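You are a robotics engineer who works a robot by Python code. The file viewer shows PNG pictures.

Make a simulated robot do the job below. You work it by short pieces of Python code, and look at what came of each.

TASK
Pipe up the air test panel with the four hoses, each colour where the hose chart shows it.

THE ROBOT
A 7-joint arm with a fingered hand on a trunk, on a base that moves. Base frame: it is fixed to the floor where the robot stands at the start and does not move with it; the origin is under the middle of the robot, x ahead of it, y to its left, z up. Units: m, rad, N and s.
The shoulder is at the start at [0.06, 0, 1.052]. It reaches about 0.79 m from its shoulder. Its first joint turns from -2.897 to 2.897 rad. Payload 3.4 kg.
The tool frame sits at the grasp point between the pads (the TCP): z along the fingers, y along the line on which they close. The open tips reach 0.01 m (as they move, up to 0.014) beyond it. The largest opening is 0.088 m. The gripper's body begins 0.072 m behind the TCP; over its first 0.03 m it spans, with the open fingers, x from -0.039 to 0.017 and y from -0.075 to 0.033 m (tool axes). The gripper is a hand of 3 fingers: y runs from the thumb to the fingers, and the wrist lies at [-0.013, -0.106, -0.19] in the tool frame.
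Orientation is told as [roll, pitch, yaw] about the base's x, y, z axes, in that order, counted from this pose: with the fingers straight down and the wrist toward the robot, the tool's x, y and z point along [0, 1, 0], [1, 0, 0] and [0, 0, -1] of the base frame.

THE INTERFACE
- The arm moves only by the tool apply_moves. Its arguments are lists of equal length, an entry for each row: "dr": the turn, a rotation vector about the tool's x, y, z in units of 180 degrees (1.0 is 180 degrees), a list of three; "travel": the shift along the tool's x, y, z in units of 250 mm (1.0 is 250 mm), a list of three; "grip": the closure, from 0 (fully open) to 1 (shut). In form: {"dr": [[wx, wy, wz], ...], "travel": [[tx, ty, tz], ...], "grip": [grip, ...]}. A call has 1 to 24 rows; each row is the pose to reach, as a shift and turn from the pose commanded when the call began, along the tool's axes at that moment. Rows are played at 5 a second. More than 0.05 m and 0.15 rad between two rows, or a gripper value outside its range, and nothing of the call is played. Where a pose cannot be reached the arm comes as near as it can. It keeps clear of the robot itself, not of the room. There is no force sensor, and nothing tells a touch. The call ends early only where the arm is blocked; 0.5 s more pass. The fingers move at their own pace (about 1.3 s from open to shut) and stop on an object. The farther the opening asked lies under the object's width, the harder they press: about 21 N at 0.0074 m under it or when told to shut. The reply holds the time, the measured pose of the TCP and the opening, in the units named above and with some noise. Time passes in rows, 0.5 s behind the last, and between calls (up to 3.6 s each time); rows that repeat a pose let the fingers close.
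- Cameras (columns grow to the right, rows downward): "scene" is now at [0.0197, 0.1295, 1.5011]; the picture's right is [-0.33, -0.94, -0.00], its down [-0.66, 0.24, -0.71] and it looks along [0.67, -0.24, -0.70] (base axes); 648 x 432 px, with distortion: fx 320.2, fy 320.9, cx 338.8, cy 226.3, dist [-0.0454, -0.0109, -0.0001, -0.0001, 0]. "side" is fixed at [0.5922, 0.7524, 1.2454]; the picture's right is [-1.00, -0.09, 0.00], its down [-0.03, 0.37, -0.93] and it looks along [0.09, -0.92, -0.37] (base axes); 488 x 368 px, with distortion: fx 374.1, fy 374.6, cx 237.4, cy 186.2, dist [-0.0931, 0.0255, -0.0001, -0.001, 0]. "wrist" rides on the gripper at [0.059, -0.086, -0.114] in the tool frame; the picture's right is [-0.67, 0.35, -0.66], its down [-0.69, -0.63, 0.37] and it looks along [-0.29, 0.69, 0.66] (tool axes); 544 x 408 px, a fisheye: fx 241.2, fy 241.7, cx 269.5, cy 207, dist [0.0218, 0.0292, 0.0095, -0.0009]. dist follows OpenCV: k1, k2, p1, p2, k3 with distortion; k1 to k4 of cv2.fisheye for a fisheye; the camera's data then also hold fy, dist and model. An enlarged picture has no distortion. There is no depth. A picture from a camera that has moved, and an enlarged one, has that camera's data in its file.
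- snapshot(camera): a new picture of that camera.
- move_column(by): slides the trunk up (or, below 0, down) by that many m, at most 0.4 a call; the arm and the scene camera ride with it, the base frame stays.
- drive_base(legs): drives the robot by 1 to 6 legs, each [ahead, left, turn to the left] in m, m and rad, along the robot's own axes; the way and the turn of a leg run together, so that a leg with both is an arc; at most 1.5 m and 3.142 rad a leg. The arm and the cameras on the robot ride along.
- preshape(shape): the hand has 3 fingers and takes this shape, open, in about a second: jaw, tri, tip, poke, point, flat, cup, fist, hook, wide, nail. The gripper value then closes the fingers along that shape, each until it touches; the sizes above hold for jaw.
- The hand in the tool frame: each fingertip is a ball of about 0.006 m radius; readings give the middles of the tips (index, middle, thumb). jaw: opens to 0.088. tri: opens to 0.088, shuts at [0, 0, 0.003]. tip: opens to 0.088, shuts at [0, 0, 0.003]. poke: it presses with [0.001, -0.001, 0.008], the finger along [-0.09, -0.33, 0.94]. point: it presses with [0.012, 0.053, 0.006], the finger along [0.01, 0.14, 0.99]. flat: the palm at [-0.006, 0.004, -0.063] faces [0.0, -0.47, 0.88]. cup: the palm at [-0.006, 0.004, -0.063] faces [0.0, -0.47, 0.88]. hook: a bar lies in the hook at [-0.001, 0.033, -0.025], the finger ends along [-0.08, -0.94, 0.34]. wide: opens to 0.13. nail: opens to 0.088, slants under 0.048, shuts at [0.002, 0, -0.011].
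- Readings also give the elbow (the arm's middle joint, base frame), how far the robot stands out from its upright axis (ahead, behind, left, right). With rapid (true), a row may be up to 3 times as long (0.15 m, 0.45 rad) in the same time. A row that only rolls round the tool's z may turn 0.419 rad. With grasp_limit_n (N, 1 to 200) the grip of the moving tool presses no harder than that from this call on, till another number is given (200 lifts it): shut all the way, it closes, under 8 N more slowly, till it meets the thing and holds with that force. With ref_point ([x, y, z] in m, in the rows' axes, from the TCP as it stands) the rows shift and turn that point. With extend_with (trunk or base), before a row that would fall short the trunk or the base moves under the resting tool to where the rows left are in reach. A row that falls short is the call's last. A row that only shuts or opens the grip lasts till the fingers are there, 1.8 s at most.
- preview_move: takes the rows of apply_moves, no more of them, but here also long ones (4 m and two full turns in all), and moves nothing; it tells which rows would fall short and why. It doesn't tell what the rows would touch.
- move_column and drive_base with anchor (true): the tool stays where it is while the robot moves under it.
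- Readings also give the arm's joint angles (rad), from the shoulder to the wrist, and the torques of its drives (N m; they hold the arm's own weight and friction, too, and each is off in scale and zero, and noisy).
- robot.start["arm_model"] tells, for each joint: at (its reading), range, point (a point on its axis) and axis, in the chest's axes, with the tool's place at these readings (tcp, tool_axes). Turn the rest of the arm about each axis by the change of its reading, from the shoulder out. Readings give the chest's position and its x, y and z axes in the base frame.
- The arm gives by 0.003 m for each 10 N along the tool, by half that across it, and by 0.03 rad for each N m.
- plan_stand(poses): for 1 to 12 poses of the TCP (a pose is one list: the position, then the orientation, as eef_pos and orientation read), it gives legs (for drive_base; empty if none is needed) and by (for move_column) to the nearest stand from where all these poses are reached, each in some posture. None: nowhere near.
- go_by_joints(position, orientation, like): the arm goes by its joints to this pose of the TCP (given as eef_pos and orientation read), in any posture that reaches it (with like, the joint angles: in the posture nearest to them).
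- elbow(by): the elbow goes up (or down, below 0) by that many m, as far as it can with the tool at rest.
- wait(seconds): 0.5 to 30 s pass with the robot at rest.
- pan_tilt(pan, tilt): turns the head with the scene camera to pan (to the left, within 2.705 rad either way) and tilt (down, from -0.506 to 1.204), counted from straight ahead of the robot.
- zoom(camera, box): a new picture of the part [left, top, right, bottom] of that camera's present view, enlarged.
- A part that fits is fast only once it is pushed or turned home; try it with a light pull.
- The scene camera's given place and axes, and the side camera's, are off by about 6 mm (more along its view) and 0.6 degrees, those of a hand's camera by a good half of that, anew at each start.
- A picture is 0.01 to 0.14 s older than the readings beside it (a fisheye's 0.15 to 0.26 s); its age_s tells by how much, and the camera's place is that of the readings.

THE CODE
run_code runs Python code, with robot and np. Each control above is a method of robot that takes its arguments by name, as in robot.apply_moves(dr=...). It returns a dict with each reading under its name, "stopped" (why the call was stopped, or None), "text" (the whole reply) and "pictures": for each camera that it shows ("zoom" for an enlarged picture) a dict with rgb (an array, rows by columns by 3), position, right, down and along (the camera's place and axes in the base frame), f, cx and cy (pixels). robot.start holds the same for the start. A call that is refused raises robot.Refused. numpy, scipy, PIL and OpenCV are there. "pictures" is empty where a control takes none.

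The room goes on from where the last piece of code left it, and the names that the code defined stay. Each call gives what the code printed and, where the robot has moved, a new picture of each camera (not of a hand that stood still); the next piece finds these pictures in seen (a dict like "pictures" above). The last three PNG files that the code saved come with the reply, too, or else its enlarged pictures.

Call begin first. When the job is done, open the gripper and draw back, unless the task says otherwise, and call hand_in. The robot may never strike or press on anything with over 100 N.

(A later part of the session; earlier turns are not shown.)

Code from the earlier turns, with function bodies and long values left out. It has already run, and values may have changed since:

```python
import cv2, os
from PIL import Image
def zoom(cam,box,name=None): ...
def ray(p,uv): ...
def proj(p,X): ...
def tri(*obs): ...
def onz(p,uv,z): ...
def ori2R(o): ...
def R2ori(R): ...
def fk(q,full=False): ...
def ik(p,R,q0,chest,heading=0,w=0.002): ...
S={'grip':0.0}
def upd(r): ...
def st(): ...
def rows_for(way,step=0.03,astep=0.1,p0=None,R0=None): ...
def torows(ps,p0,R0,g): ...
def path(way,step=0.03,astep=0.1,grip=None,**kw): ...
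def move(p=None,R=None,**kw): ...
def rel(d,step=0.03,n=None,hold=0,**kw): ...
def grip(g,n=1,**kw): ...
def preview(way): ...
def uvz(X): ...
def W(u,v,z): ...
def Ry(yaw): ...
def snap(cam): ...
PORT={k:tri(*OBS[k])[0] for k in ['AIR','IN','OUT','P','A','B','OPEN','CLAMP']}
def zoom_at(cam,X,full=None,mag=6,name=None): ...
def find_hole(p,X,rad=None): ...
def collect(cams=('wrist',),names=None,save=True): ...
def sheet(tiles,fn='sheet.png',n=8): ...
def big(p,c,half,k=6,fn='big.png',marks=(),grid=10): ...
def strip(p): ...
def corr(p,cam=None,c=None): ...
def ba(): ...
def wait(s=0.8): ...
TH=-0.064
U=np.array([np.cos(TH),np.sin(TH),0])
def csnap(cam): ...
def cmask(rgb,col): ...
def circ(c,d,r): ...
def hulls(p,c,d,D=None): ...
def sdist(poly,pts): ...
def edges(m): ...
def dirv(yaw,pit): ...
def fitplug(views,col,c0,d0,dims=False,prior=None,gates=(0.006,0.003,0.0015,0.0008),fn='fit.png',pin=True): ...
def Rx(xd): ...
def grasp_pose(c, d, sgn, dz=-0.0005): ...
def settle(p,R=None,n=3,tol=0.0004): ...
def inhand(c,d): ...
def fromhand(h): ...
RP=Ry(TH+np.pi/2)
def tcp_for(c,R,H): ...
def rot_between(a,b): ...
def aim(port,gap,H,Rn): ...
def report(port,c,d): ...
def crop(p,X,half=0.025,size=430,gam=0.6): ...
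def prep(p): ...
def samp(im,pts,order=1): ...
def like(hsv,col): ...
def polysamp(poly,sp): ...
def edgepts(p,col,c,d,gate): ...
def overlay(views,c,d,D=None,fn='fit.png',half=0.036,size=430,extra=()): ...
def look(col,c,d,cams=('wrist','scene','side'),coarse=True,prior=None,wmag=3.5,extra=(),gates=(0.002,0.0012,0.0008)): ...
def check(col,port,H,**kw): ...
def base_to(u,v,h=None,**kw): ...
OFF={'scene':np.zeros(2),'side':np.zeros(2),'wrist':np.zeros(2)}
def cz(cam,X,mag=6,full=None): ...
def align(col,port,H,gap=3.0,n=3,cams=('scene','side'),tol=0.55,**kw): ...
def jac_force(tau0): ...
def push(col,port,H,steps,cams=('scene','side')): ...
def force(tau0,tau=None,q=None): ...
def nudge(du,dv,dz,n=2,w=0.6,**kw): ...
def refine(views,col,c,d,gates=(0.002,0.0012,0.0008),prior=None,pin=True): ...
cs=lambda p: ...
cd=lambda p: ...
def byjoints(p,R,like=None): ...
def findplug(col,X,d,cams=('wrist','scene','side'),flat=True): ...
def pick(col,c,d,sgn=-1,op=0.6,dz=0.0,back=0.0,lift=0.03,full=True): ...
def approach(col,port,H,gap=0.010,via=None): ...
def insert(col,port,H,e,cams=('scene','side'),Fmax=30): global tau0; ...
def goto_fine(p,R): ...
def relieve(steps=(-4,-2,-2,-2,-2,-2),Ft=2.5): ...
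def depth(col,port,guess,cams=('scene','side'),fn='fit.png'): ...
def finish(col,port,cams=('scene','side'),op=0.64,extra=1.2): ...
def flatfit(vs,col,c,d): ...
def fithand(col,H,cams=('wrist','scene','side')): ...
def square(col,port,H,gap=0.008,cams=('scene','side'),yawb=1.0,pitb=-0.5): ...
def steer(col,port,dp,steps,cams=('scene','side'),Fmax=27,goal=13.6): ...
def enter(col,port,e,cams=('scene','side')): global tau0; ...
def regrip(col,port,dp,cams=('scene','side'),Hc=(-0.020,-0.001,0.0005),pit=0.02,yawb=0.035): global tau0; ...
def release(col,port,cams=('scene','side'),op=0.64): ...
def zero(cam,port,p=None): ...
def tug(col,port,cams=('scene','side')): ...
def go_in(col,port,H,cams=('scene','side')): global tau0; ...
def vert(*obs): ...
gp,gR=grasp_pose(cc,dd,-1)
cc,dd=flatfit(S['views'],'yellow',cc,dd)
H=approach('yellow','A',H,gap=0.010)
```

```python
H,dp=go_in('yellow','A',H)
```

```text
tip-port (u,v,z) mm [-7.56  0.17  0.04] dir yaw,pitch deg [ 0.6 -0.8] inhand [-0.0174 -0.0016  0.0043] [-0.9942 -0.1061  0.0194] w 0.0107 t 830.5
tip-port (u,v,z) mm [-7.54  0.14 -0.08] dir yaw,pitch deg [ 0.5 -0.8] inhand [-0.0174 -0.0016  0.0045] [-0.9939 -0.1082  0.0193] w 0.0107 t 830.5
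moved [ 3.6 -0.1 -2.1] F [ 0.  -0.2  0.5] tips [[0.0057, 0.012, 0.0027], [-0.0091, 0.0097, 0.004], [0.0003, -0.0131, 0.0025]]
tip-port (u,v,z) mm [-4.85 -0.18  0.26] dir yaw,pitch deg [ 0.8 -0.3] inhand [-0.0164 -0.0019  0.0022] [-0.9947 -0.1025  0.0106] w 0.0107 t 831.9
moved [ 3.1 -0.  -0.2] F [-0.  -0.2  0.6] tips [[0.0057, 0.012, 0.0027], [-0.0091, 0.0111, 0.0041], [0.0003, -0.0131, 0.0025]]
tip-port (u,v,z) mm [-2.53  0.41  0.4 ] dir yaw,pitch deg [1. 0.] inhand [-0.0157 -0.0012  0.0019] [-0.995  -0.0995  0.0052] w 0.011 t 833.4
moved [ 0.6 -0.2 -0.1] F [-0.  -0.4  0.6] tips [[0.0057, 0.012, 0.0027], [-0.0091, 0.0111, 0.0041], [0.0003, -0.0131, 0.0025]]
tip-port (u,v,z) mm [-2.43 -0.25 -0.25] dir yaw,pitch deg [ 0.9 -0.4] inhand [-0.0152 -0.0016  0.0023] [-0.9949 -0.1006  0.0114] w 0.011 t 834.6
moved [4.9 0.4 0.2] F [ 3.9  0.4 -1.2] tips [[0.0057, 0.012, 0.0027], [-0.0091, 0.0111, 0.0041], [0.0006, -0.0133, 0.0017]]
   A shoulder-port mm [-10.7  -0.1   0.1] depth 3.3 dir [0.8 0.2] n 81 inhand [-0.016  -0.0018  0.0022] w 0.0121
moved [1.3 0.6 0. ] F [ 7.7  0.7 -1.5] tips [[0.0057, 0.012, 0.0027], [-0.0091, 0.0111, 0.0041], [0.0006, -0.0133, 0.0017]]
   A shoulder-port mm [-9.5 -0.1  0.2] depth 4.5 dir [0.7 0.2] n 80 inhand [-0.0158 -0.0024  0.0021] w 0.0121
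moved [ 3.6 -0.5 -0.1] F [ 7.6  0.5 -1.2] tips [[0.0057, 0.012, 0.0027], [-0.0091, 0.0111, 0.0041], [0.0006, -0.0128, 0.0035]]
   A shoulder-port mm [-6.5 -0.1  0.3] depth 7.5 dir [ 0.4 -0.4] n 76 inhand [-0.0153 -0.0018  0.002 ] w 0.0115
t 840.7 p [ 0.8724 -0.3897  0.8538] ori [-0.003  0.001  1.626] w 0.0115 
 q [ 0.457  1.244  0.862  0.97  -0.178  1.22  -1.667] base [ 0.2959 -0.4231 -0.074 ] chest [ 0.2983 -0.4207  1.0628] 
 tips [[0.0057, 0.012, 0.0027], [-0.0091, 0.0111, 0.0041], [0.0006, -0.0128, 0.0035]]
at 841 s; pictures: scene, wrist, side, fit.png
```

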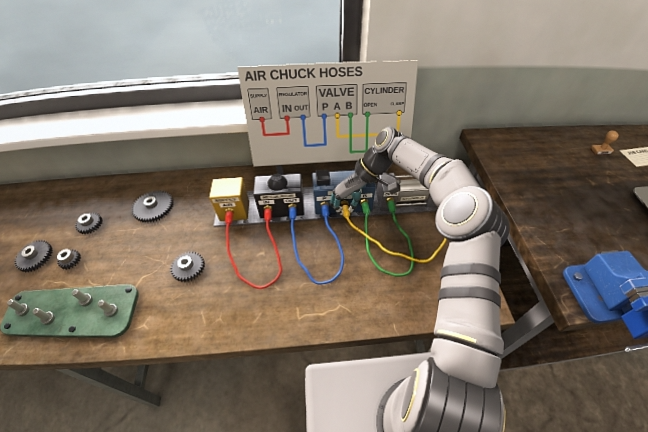

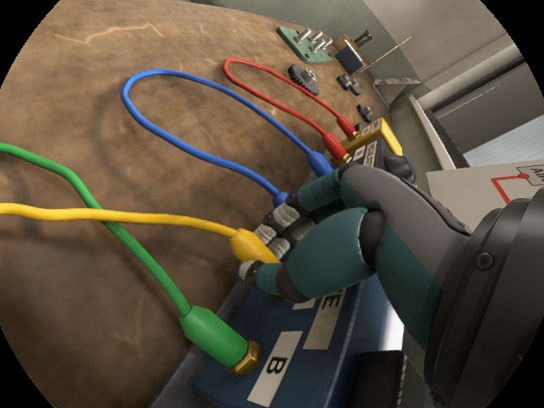

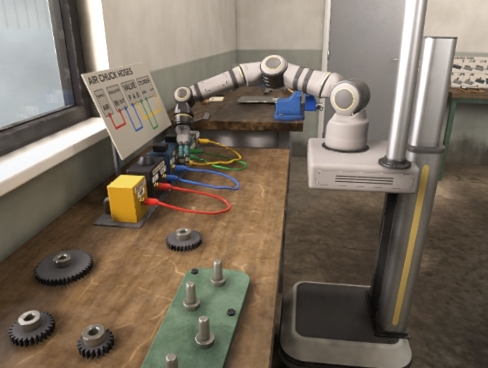

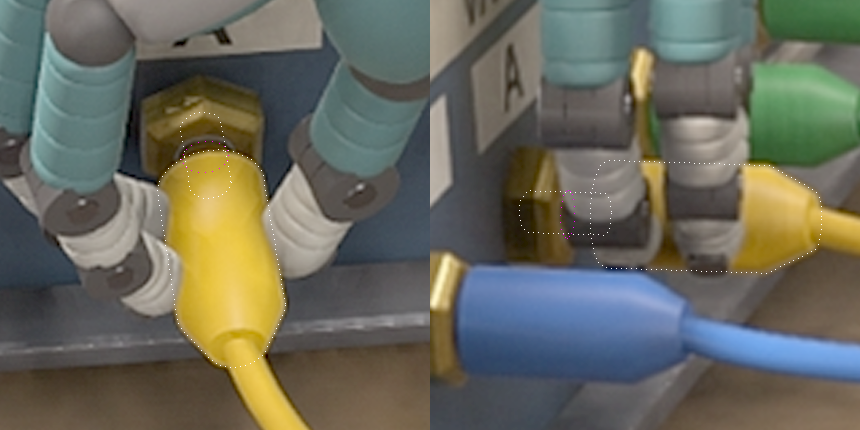

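```python
dp=regrip('yellow','A',dp,Hc=(-0.019,-0.001,0.0005),pit=0.01)
dp=steer('yellow','A',dp,(3,2,2,1.5,1.5,1.5,1.5,1.5,1.5));st()
```

```text
moved [-0.6 -0.9 -0.4] F [ 2.   0.9 -1. ] tips [[0.0057, 0.012, 0.0027], [-0.0091, 0.0111, 0.0041], [-0.0001, -0.013, 0.0028]]
   A shoulder-port mm [-6.4 -0.3  0.2] depth 7.6 dir [1.5 0.6] n 96 inhand [-0.0192 -0.002   0.0003] w 0.0315
[ 4.  -1.1  0.1] [[0.0012, 0.01, 0.0027], [-0.0102, 0.0096, 0.0037], [0.0004, -0.0128, 0.0024]]
   A shoulder-port mm [-6.2  0.1 -0.1] depth 7.8 dir [-0.9  0.2] n 77 inhand [-0.0214 -0.002   0.0011] w 0.0114
moved [ 2.3 -1.9 -1.3] F [ 1.2  1.5 -1.1] tips [[0.0094, 0.0093, 0.0036], [-0.0096, 0.0092, 0.0032], [-0.0004, -0.014, 0.0025]]
   A shoulder-port mm [-6.  -0.7  0.2] depth 8.0 dir [3.  0.9] n 62 inhand [-0.0194 -0.0008 -0.0004] w 0.0099
moved [1.1 0.9 0. ] F [ 8.3  1.8 -1.3] tips [[0.0061, 0.0095, 0.0043], [-0.0101, 0.0104, 0.0033], [0.0009, -0.0138, 0.0021]]
   A shoulder-port mm [-5.4 -0.1  0.1] depth 8.6 dir [0.4 0.2] n 72 inhand [-0.0188 -0.0011 -0.0003] w 0.0096
moved [0.7 1.9 1.4] F [16.7  1.4 -1.3] tips [[0.0023, 0.0094, 0.0036], [-0.0101, 0.0104, 0.0033], [0.0013, -0.0133, 0.0012]]
   A shoulder-port mm [-5.   0.3  0.1] depth 9.0 dir [-3.   0.1] n 72 inhand [-0.0185 -0.0026  0.0011] w 0.0097
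moved [ 0.4 -0.4  0.2] F [20.7  0.5 -1.9] tips [[0.0012, 0.0103, 0.0027], [-0.0101, 0.0104, 0.0033], [0.0001, -0.0132, 0.002]]
   A shoulder-port mm [-4.2  0.3  0.3] depth 9.8 dir [-2.1 -0.5] n 74 inhand [-0.0188 -0.0023  0.001 ] w 0.0105
moved [ 1.9 -2.3 -0.1] F [18.7  1.  -1.4] tips [[0.0063, 0.0088, 0.0027], [-0.0089, 0.0096, 0.0034], [0.0, -0.0133, 0.0023]]
   A shoulder-port mm [-3.9 -0.4  0.6] depth 10.1 dir [ 2.3 -0.9] n 78 inhand [-0.0173 -0.0006  0.0006] w 0.0101
moved [1.1 0.4 0.6] F [18.4  2.4 -2. ] tips [[0.0063, 0.0088, 0.0027], [-0.0089, 0.0096, 0.0034], [0.0, -0.0133, 0.0023]]
   A shoulder-port mm [-2.6 -0.5  0.5] depth 11.4 dir [ 1.9 -1.1] n 82 inhand [-0.0175 -0.0011  0.0014] w 0.0101
moved [ 3.6  1.5 -0.9] F [12.3  1.4 -1.8] tips [[0.0099, 0.0089, 0.0026], [-0.0089, 0.0096, 0.0034], [0.0012, -0.0139, 0.0016]]
   A shoulder-port mm [-0.1 -0.4  0.5] depth 13.9 dir [ 1.6 -0.4] n 86 inhand [-0.0163 -0.0024  0.0005] w 0.0095
t 862.0 p [ 0.8779 -0.3885  0.8528] ori [ 0.011 -0.002  1.541] w 0.0095 
 q [ 0.456  1.241  0.848  0.974 -0.159  1.175 -1.599] base [ 0.296  -0.4231 -0.074 ] chest [ 0.2987 -0.4203  1.0617] 
 tips [[0.0099, 0.0089, 0.0026], [-0.0089, 0.0096, 0.0034], [0.0012, -0.0139, 0.0016]]
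at 862 s; pictures: scene, wrist, side, fit.png
```

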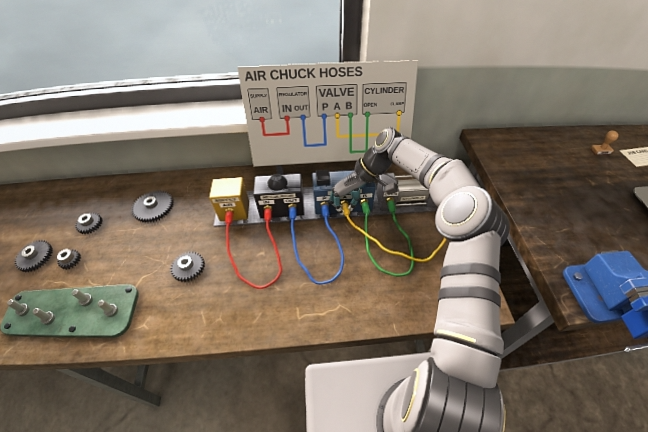

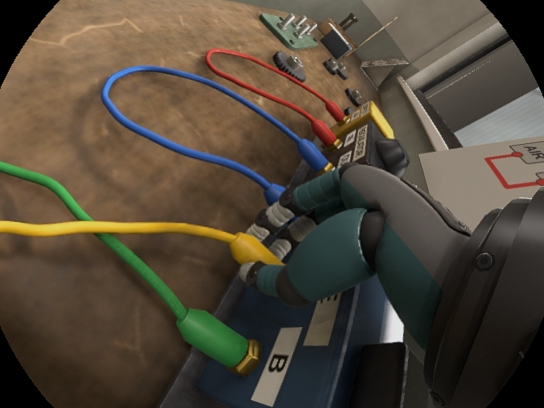

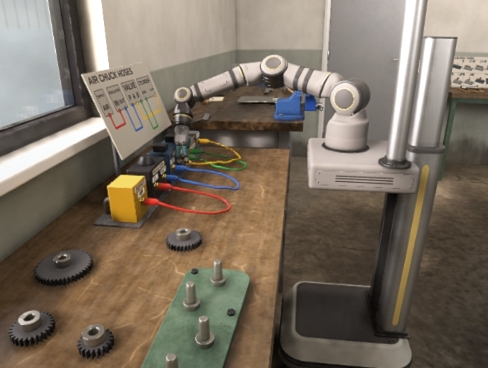

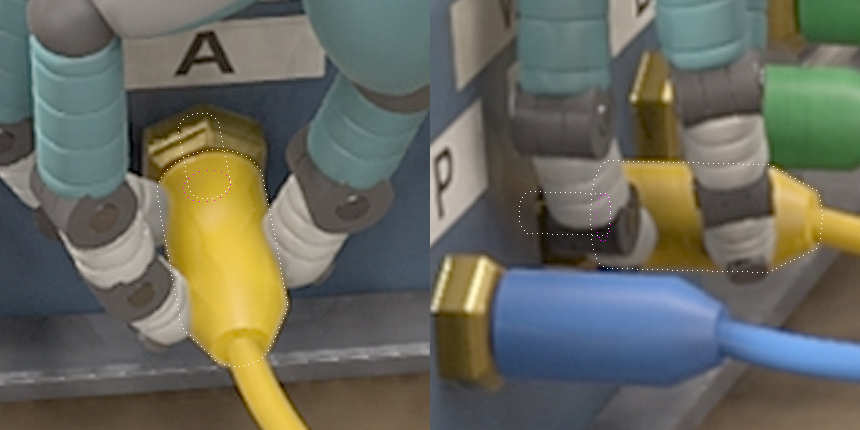

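```python
nudge(2,0,0);dp=depth('yellow','A',14)
if tug('yellow','A')>13.0:
    release('yellow','A')
    move(W(0.74,-0.42,1.04),Ry(TH+1.0));wait();st()
```

```text
moved [-0.4 -0.1 -0.1] F [19.1  2.5 -3.2] tips [[0.0077, 0.0082, 0.0028], [-0.0089, 0.0096, 0.0034], [0.0012, -0.0139, 0.0016]]
   A shoulder-port mm [-0.1 -0.4  0.5] depth 13.9 dir [ 1.1 -0.4] n 81 inhand [-0.0167 -0.0024  0.0004] w 0.0097
moved [ 0.2 -0.1  1.5] F [11.8  2.  -1.5] tips [[0.0067, 0.0096, 0.0027], [-0.0081, 0.0102, 0.0035], [0.0, -0.014, 0.0021]]
moved [-1.2 -0.3 -0.8] F [ 6.5  1.7 -2. ] tips [[0.0067, 0.0096, 0.0027], [-0.0091, 0.0095, 0.0024], [0.0, -0.014, 0.0021]]
moved [-0.3 -0.1 -0.1] F [ 2.8  1.  -1.5] tips [[0.0067, 0.0096, 0.0027], [-0.0091, 0.0095, 0.0024], [0.0, -0.014, 0.0021]]
moved [-1.8 -0.4  0.4] F [ 2.   2.  -1.5] tips [[0.0043, 0.0095, 0.0037], [-0.0091, 0.0095, 0.0024], [-0.0007, -0.0141, 0.0027]]
moved [-1.5  1.  -0.4] F [3.3 1.3 0.6] tips [[0.0007, 0.0092, 0.0025], [-0.0091, 0.0095, 0.0024], [-0.002, -0.014, 0.0018]]
moved [-0.1  0.1 -0.2] F [ 1.6  1.2 -0.8] tips [[0.0012, 0.0094, 0.0031], [-0.0091, 0.0095, 0.0024], [-0.002, -0.014, 0.0018]]
   A shoulder-port mm [ 0.1 -0.2  0.1] depth 14.1 dir [ 0.2 -1. ] n 64 inhand [-0.0216 -0.0025  0.0012] w 0.0105
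moved [ 0.5  0.  -0.1] F [ 7.1  1.7 -2. ] tips [[0.0012, 0.0094, 0.0031], [-0.0091, 0.0095, 0.0024], [-0.002, -0.014, 0.0018]]
moved [-0.5 -0.1  0.2] F [-3.2  1.1  1.8] tips [[0.0024, 0.0092, 0.0027], [-0.0091, 0.0095, 0.0024], [-0.002, -0.014, 0.0018]]
   A shoulder-port mm [ 0.  -0.2  0.5] depth 14.0 dir [ 0.8 -0.4] n 145 inhand [-0.0666 -0.0036  0.0802] w 0.0324
t 882.0 p [ 0.7106 -0.465   1.0415] ori [-0.003 -0.001  0.936] w 0.0324 
 q [ 1.937  0.246  1.709  2.004  0.438  0.998 -1.464] base [ 0.296  -0.4231 -0.074 ] chest [ 0.2971 -0.4202  1.0621] 
 tips [[0.0049, 0.0207, 0.003], [-0.0093, 0.022, 0.0036], [-0.0001, -0.0235, 0.0018]]
at 882 s; pictures: scene, wrist, side, fit.png, done.png
```

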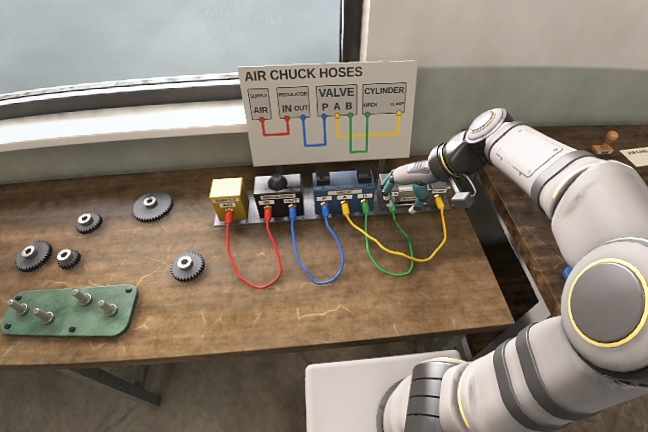

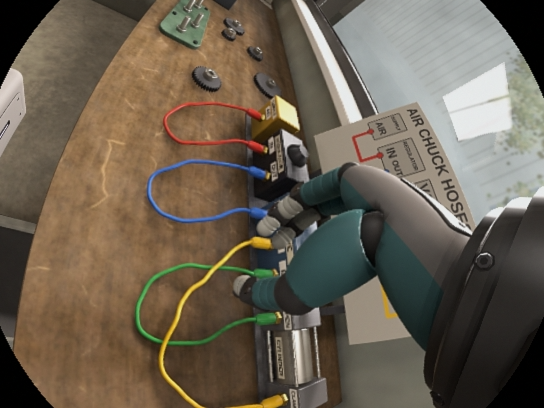

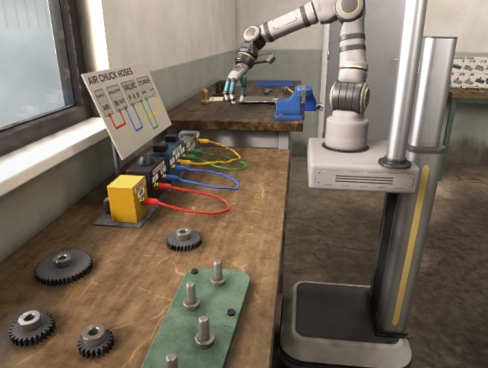

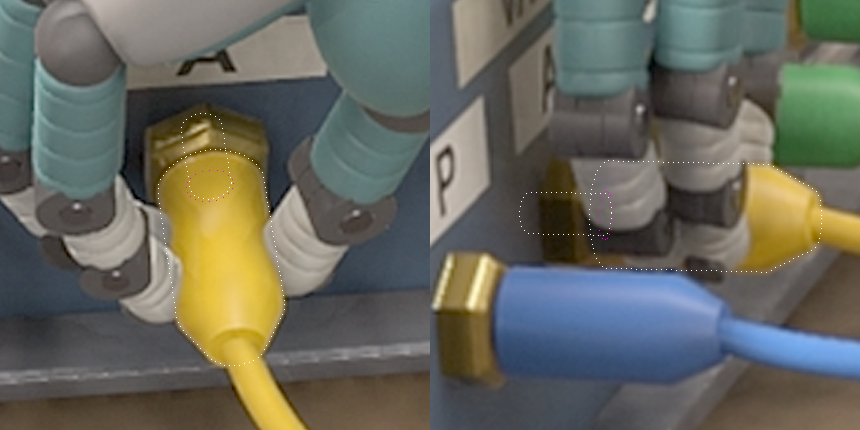

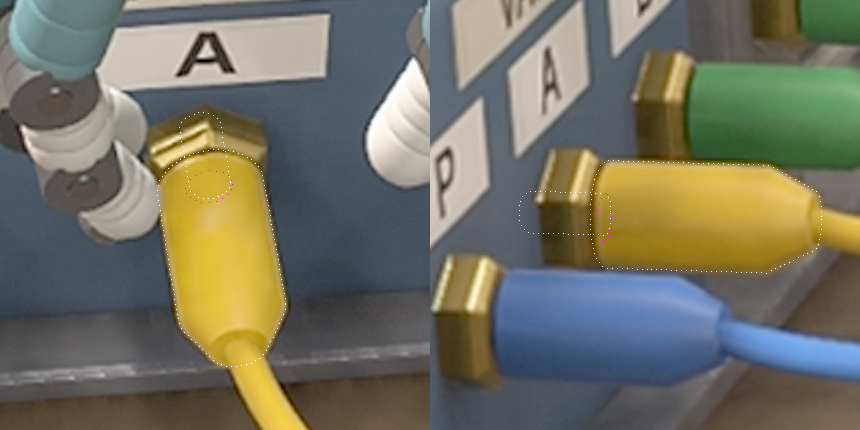

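```python
grip(0.0);move(W(0.70,-0.50,1.12),Ry(TH+0.7));base_to(0.20,-0.40);OFF['scene']=np.zeros(2);wait(10);st()
tl=[]
for col,port in [('red','AIR'),('red','IN'),('blue','OUT'),('blue','P'),('yellow','A'),('green','B'),('green','OPEN'),('yellow','CLAMP')]:
    depth(col,port,14,fn='t.png');tl.append(crop(S['views'][1],PORT[port]-U*0.012,0.032,300,gam=0.75)[0])
os.remove('t.png');sheet(tl,'plugs.png',n=4)
p=zoom('scene',[205,40,465,260]);Image.fromarray(p['rgb']).resize((int(p['rgb'].shape[1]*1.6),int(p['rgb'].shape[0]*1.6)),Image.BICUBIC).save('panel.png')
a=robot.start['pictures']['side']['rgb'];b=snap('side')['rgb']
Image.fromarray(np.hstack([a,b,np.clip(np.abs(a.astype(int)-b)*3,0,255).astype(np.uint8)])).save('diff.png')
```

```text
base now [ 0.201  -0.4002  1.063 ] -0.06735311385674617
t 901.0 p [ 0.5417 -0.5346  1.1191] ori [ 0.    -0.002  0.636] w 0.0829 
 q [ 2.475  0.431  2.121  1.908  0.213  1.147 -1.133] base [ 0.1727 -0.4127 -0.068 ] chest [ 0.175  -0.4122  1.063 ] 
 tips [[0.0049, 0.049, 0.0023], [-0.0089, 0.0505, 0.0023], [-0.0005, -0.0494, 0.0011]]
   AIR shoulder-port mm [ 0.3 -0.3  0.1] depth 14.3 dir [1.2 0.1] n 154 inhand [0.1432 0.5679 0.2677] w 0.0829
   IN shoulder-port mm [-0.  -0.   0.3] depth 14.0 dir [1.3 0.1] n 147 inhand [0.0653 0.502  0.2676] w 0.0829
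   OUT shoulder-port mm [ 0.2 -0.5  0.1] depth 14.2 dir [0.8 0.6] n 151 inhand [0.0149 0.4597 0.2677] w 0.0829
   P shoulder-port mm [-0.1 -0.3  0.3] depth 13.9 dir [1.3 0.4] n 144 inhand [-0.0517  0.4036  0.2676] w 0.0829
   A shoulder-port mm [ 0.4 -0.1  0.6] depth 14.4 dir [ 1.1 -0.3] n 132 inhand [-0.0942  0.3687  0.2677] w 0.0829
   B shoulder-port mm [-0.1  0.1  0.2] depth 13.9 dir [ 0.6 -0.1] n 128 inhand [-0.1357  0.3327  0.2677] w 0.0829
   OPEN shoulder-port mm [0.1 0.1 0.1] depth 14.1 dir [0.4 0.2] n 144 inhand [-0.1909  0.2865  0.2679] w 0.0829
   CLAMP shoulder-port mm [ 0.5 -0.2  0.2] depth 14.5 dir [-0.2 -0.2] n 133 inhand [-0.2948  0.1992  0.2673] w 0.0829
at 901 s; pictures: scene, wrist, side, plugs.png, panel.png, diff.png
```

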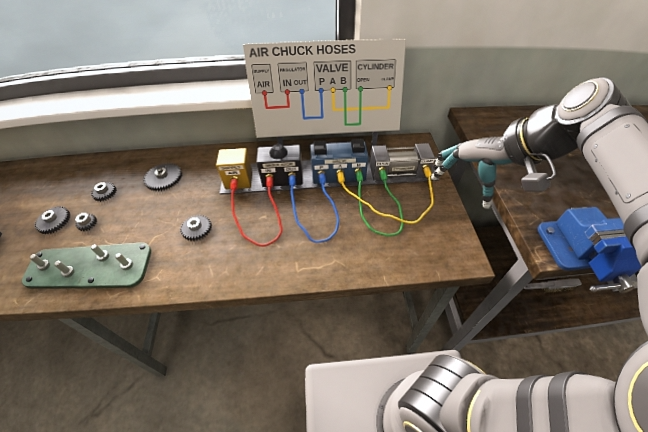

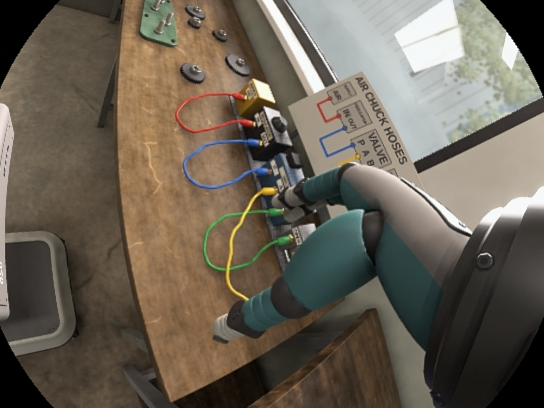

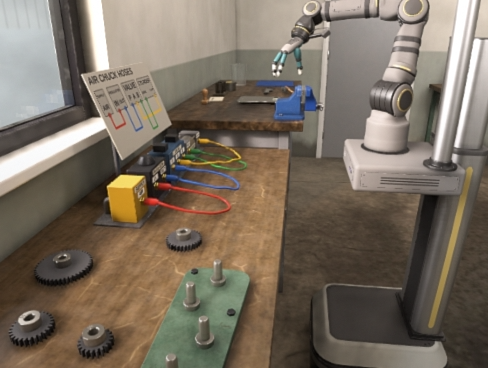

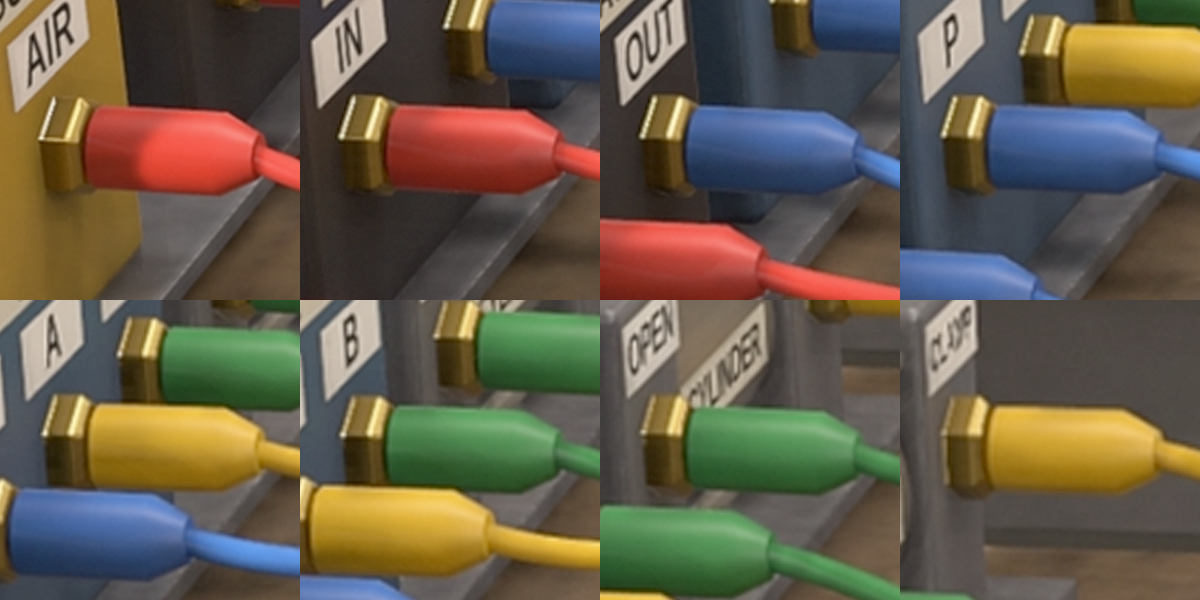

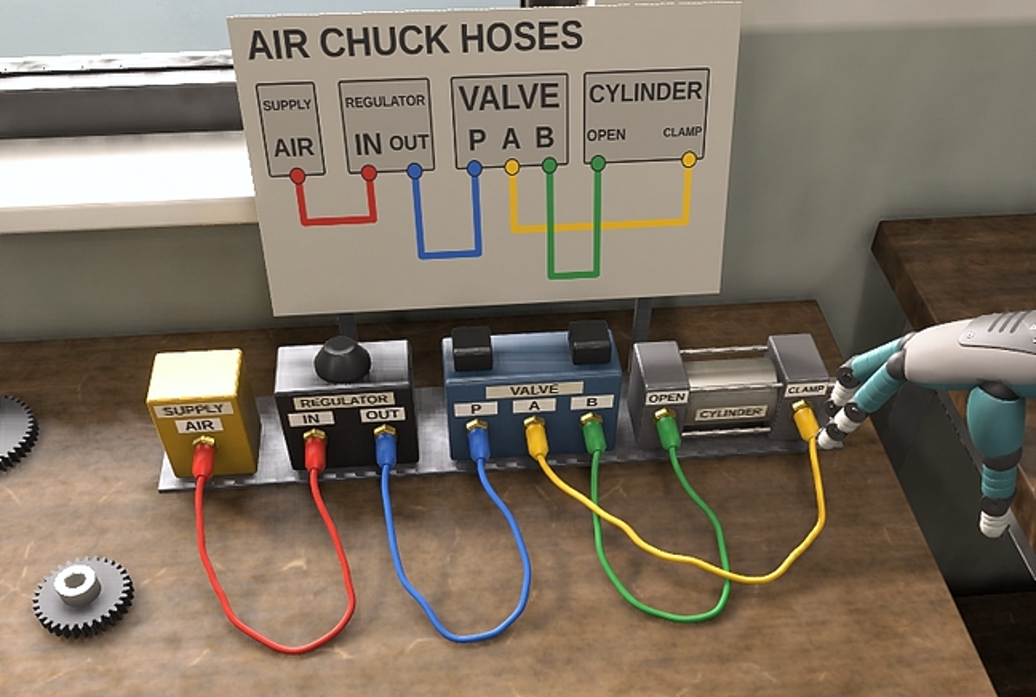

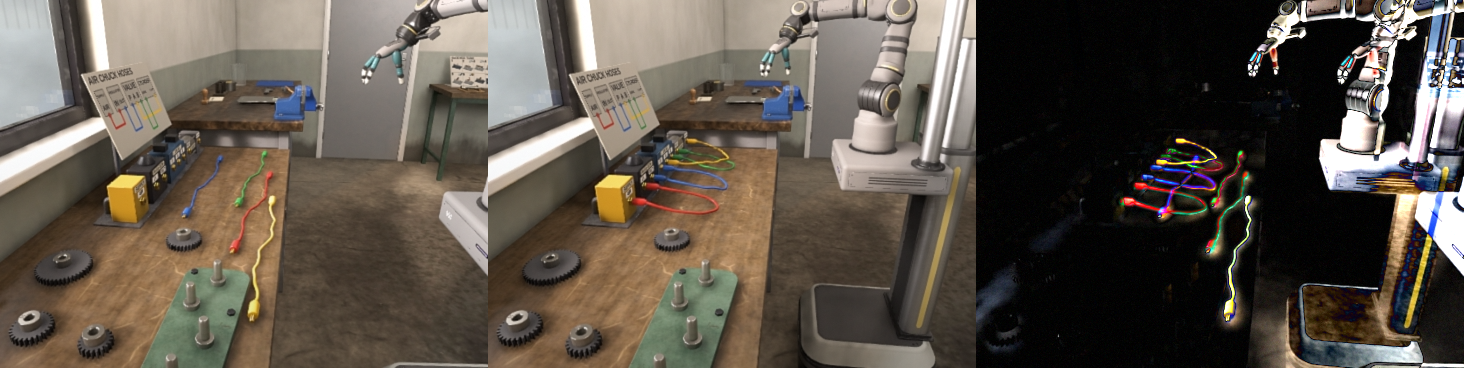

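Request:
hand_in()

```text
Handed in.
```

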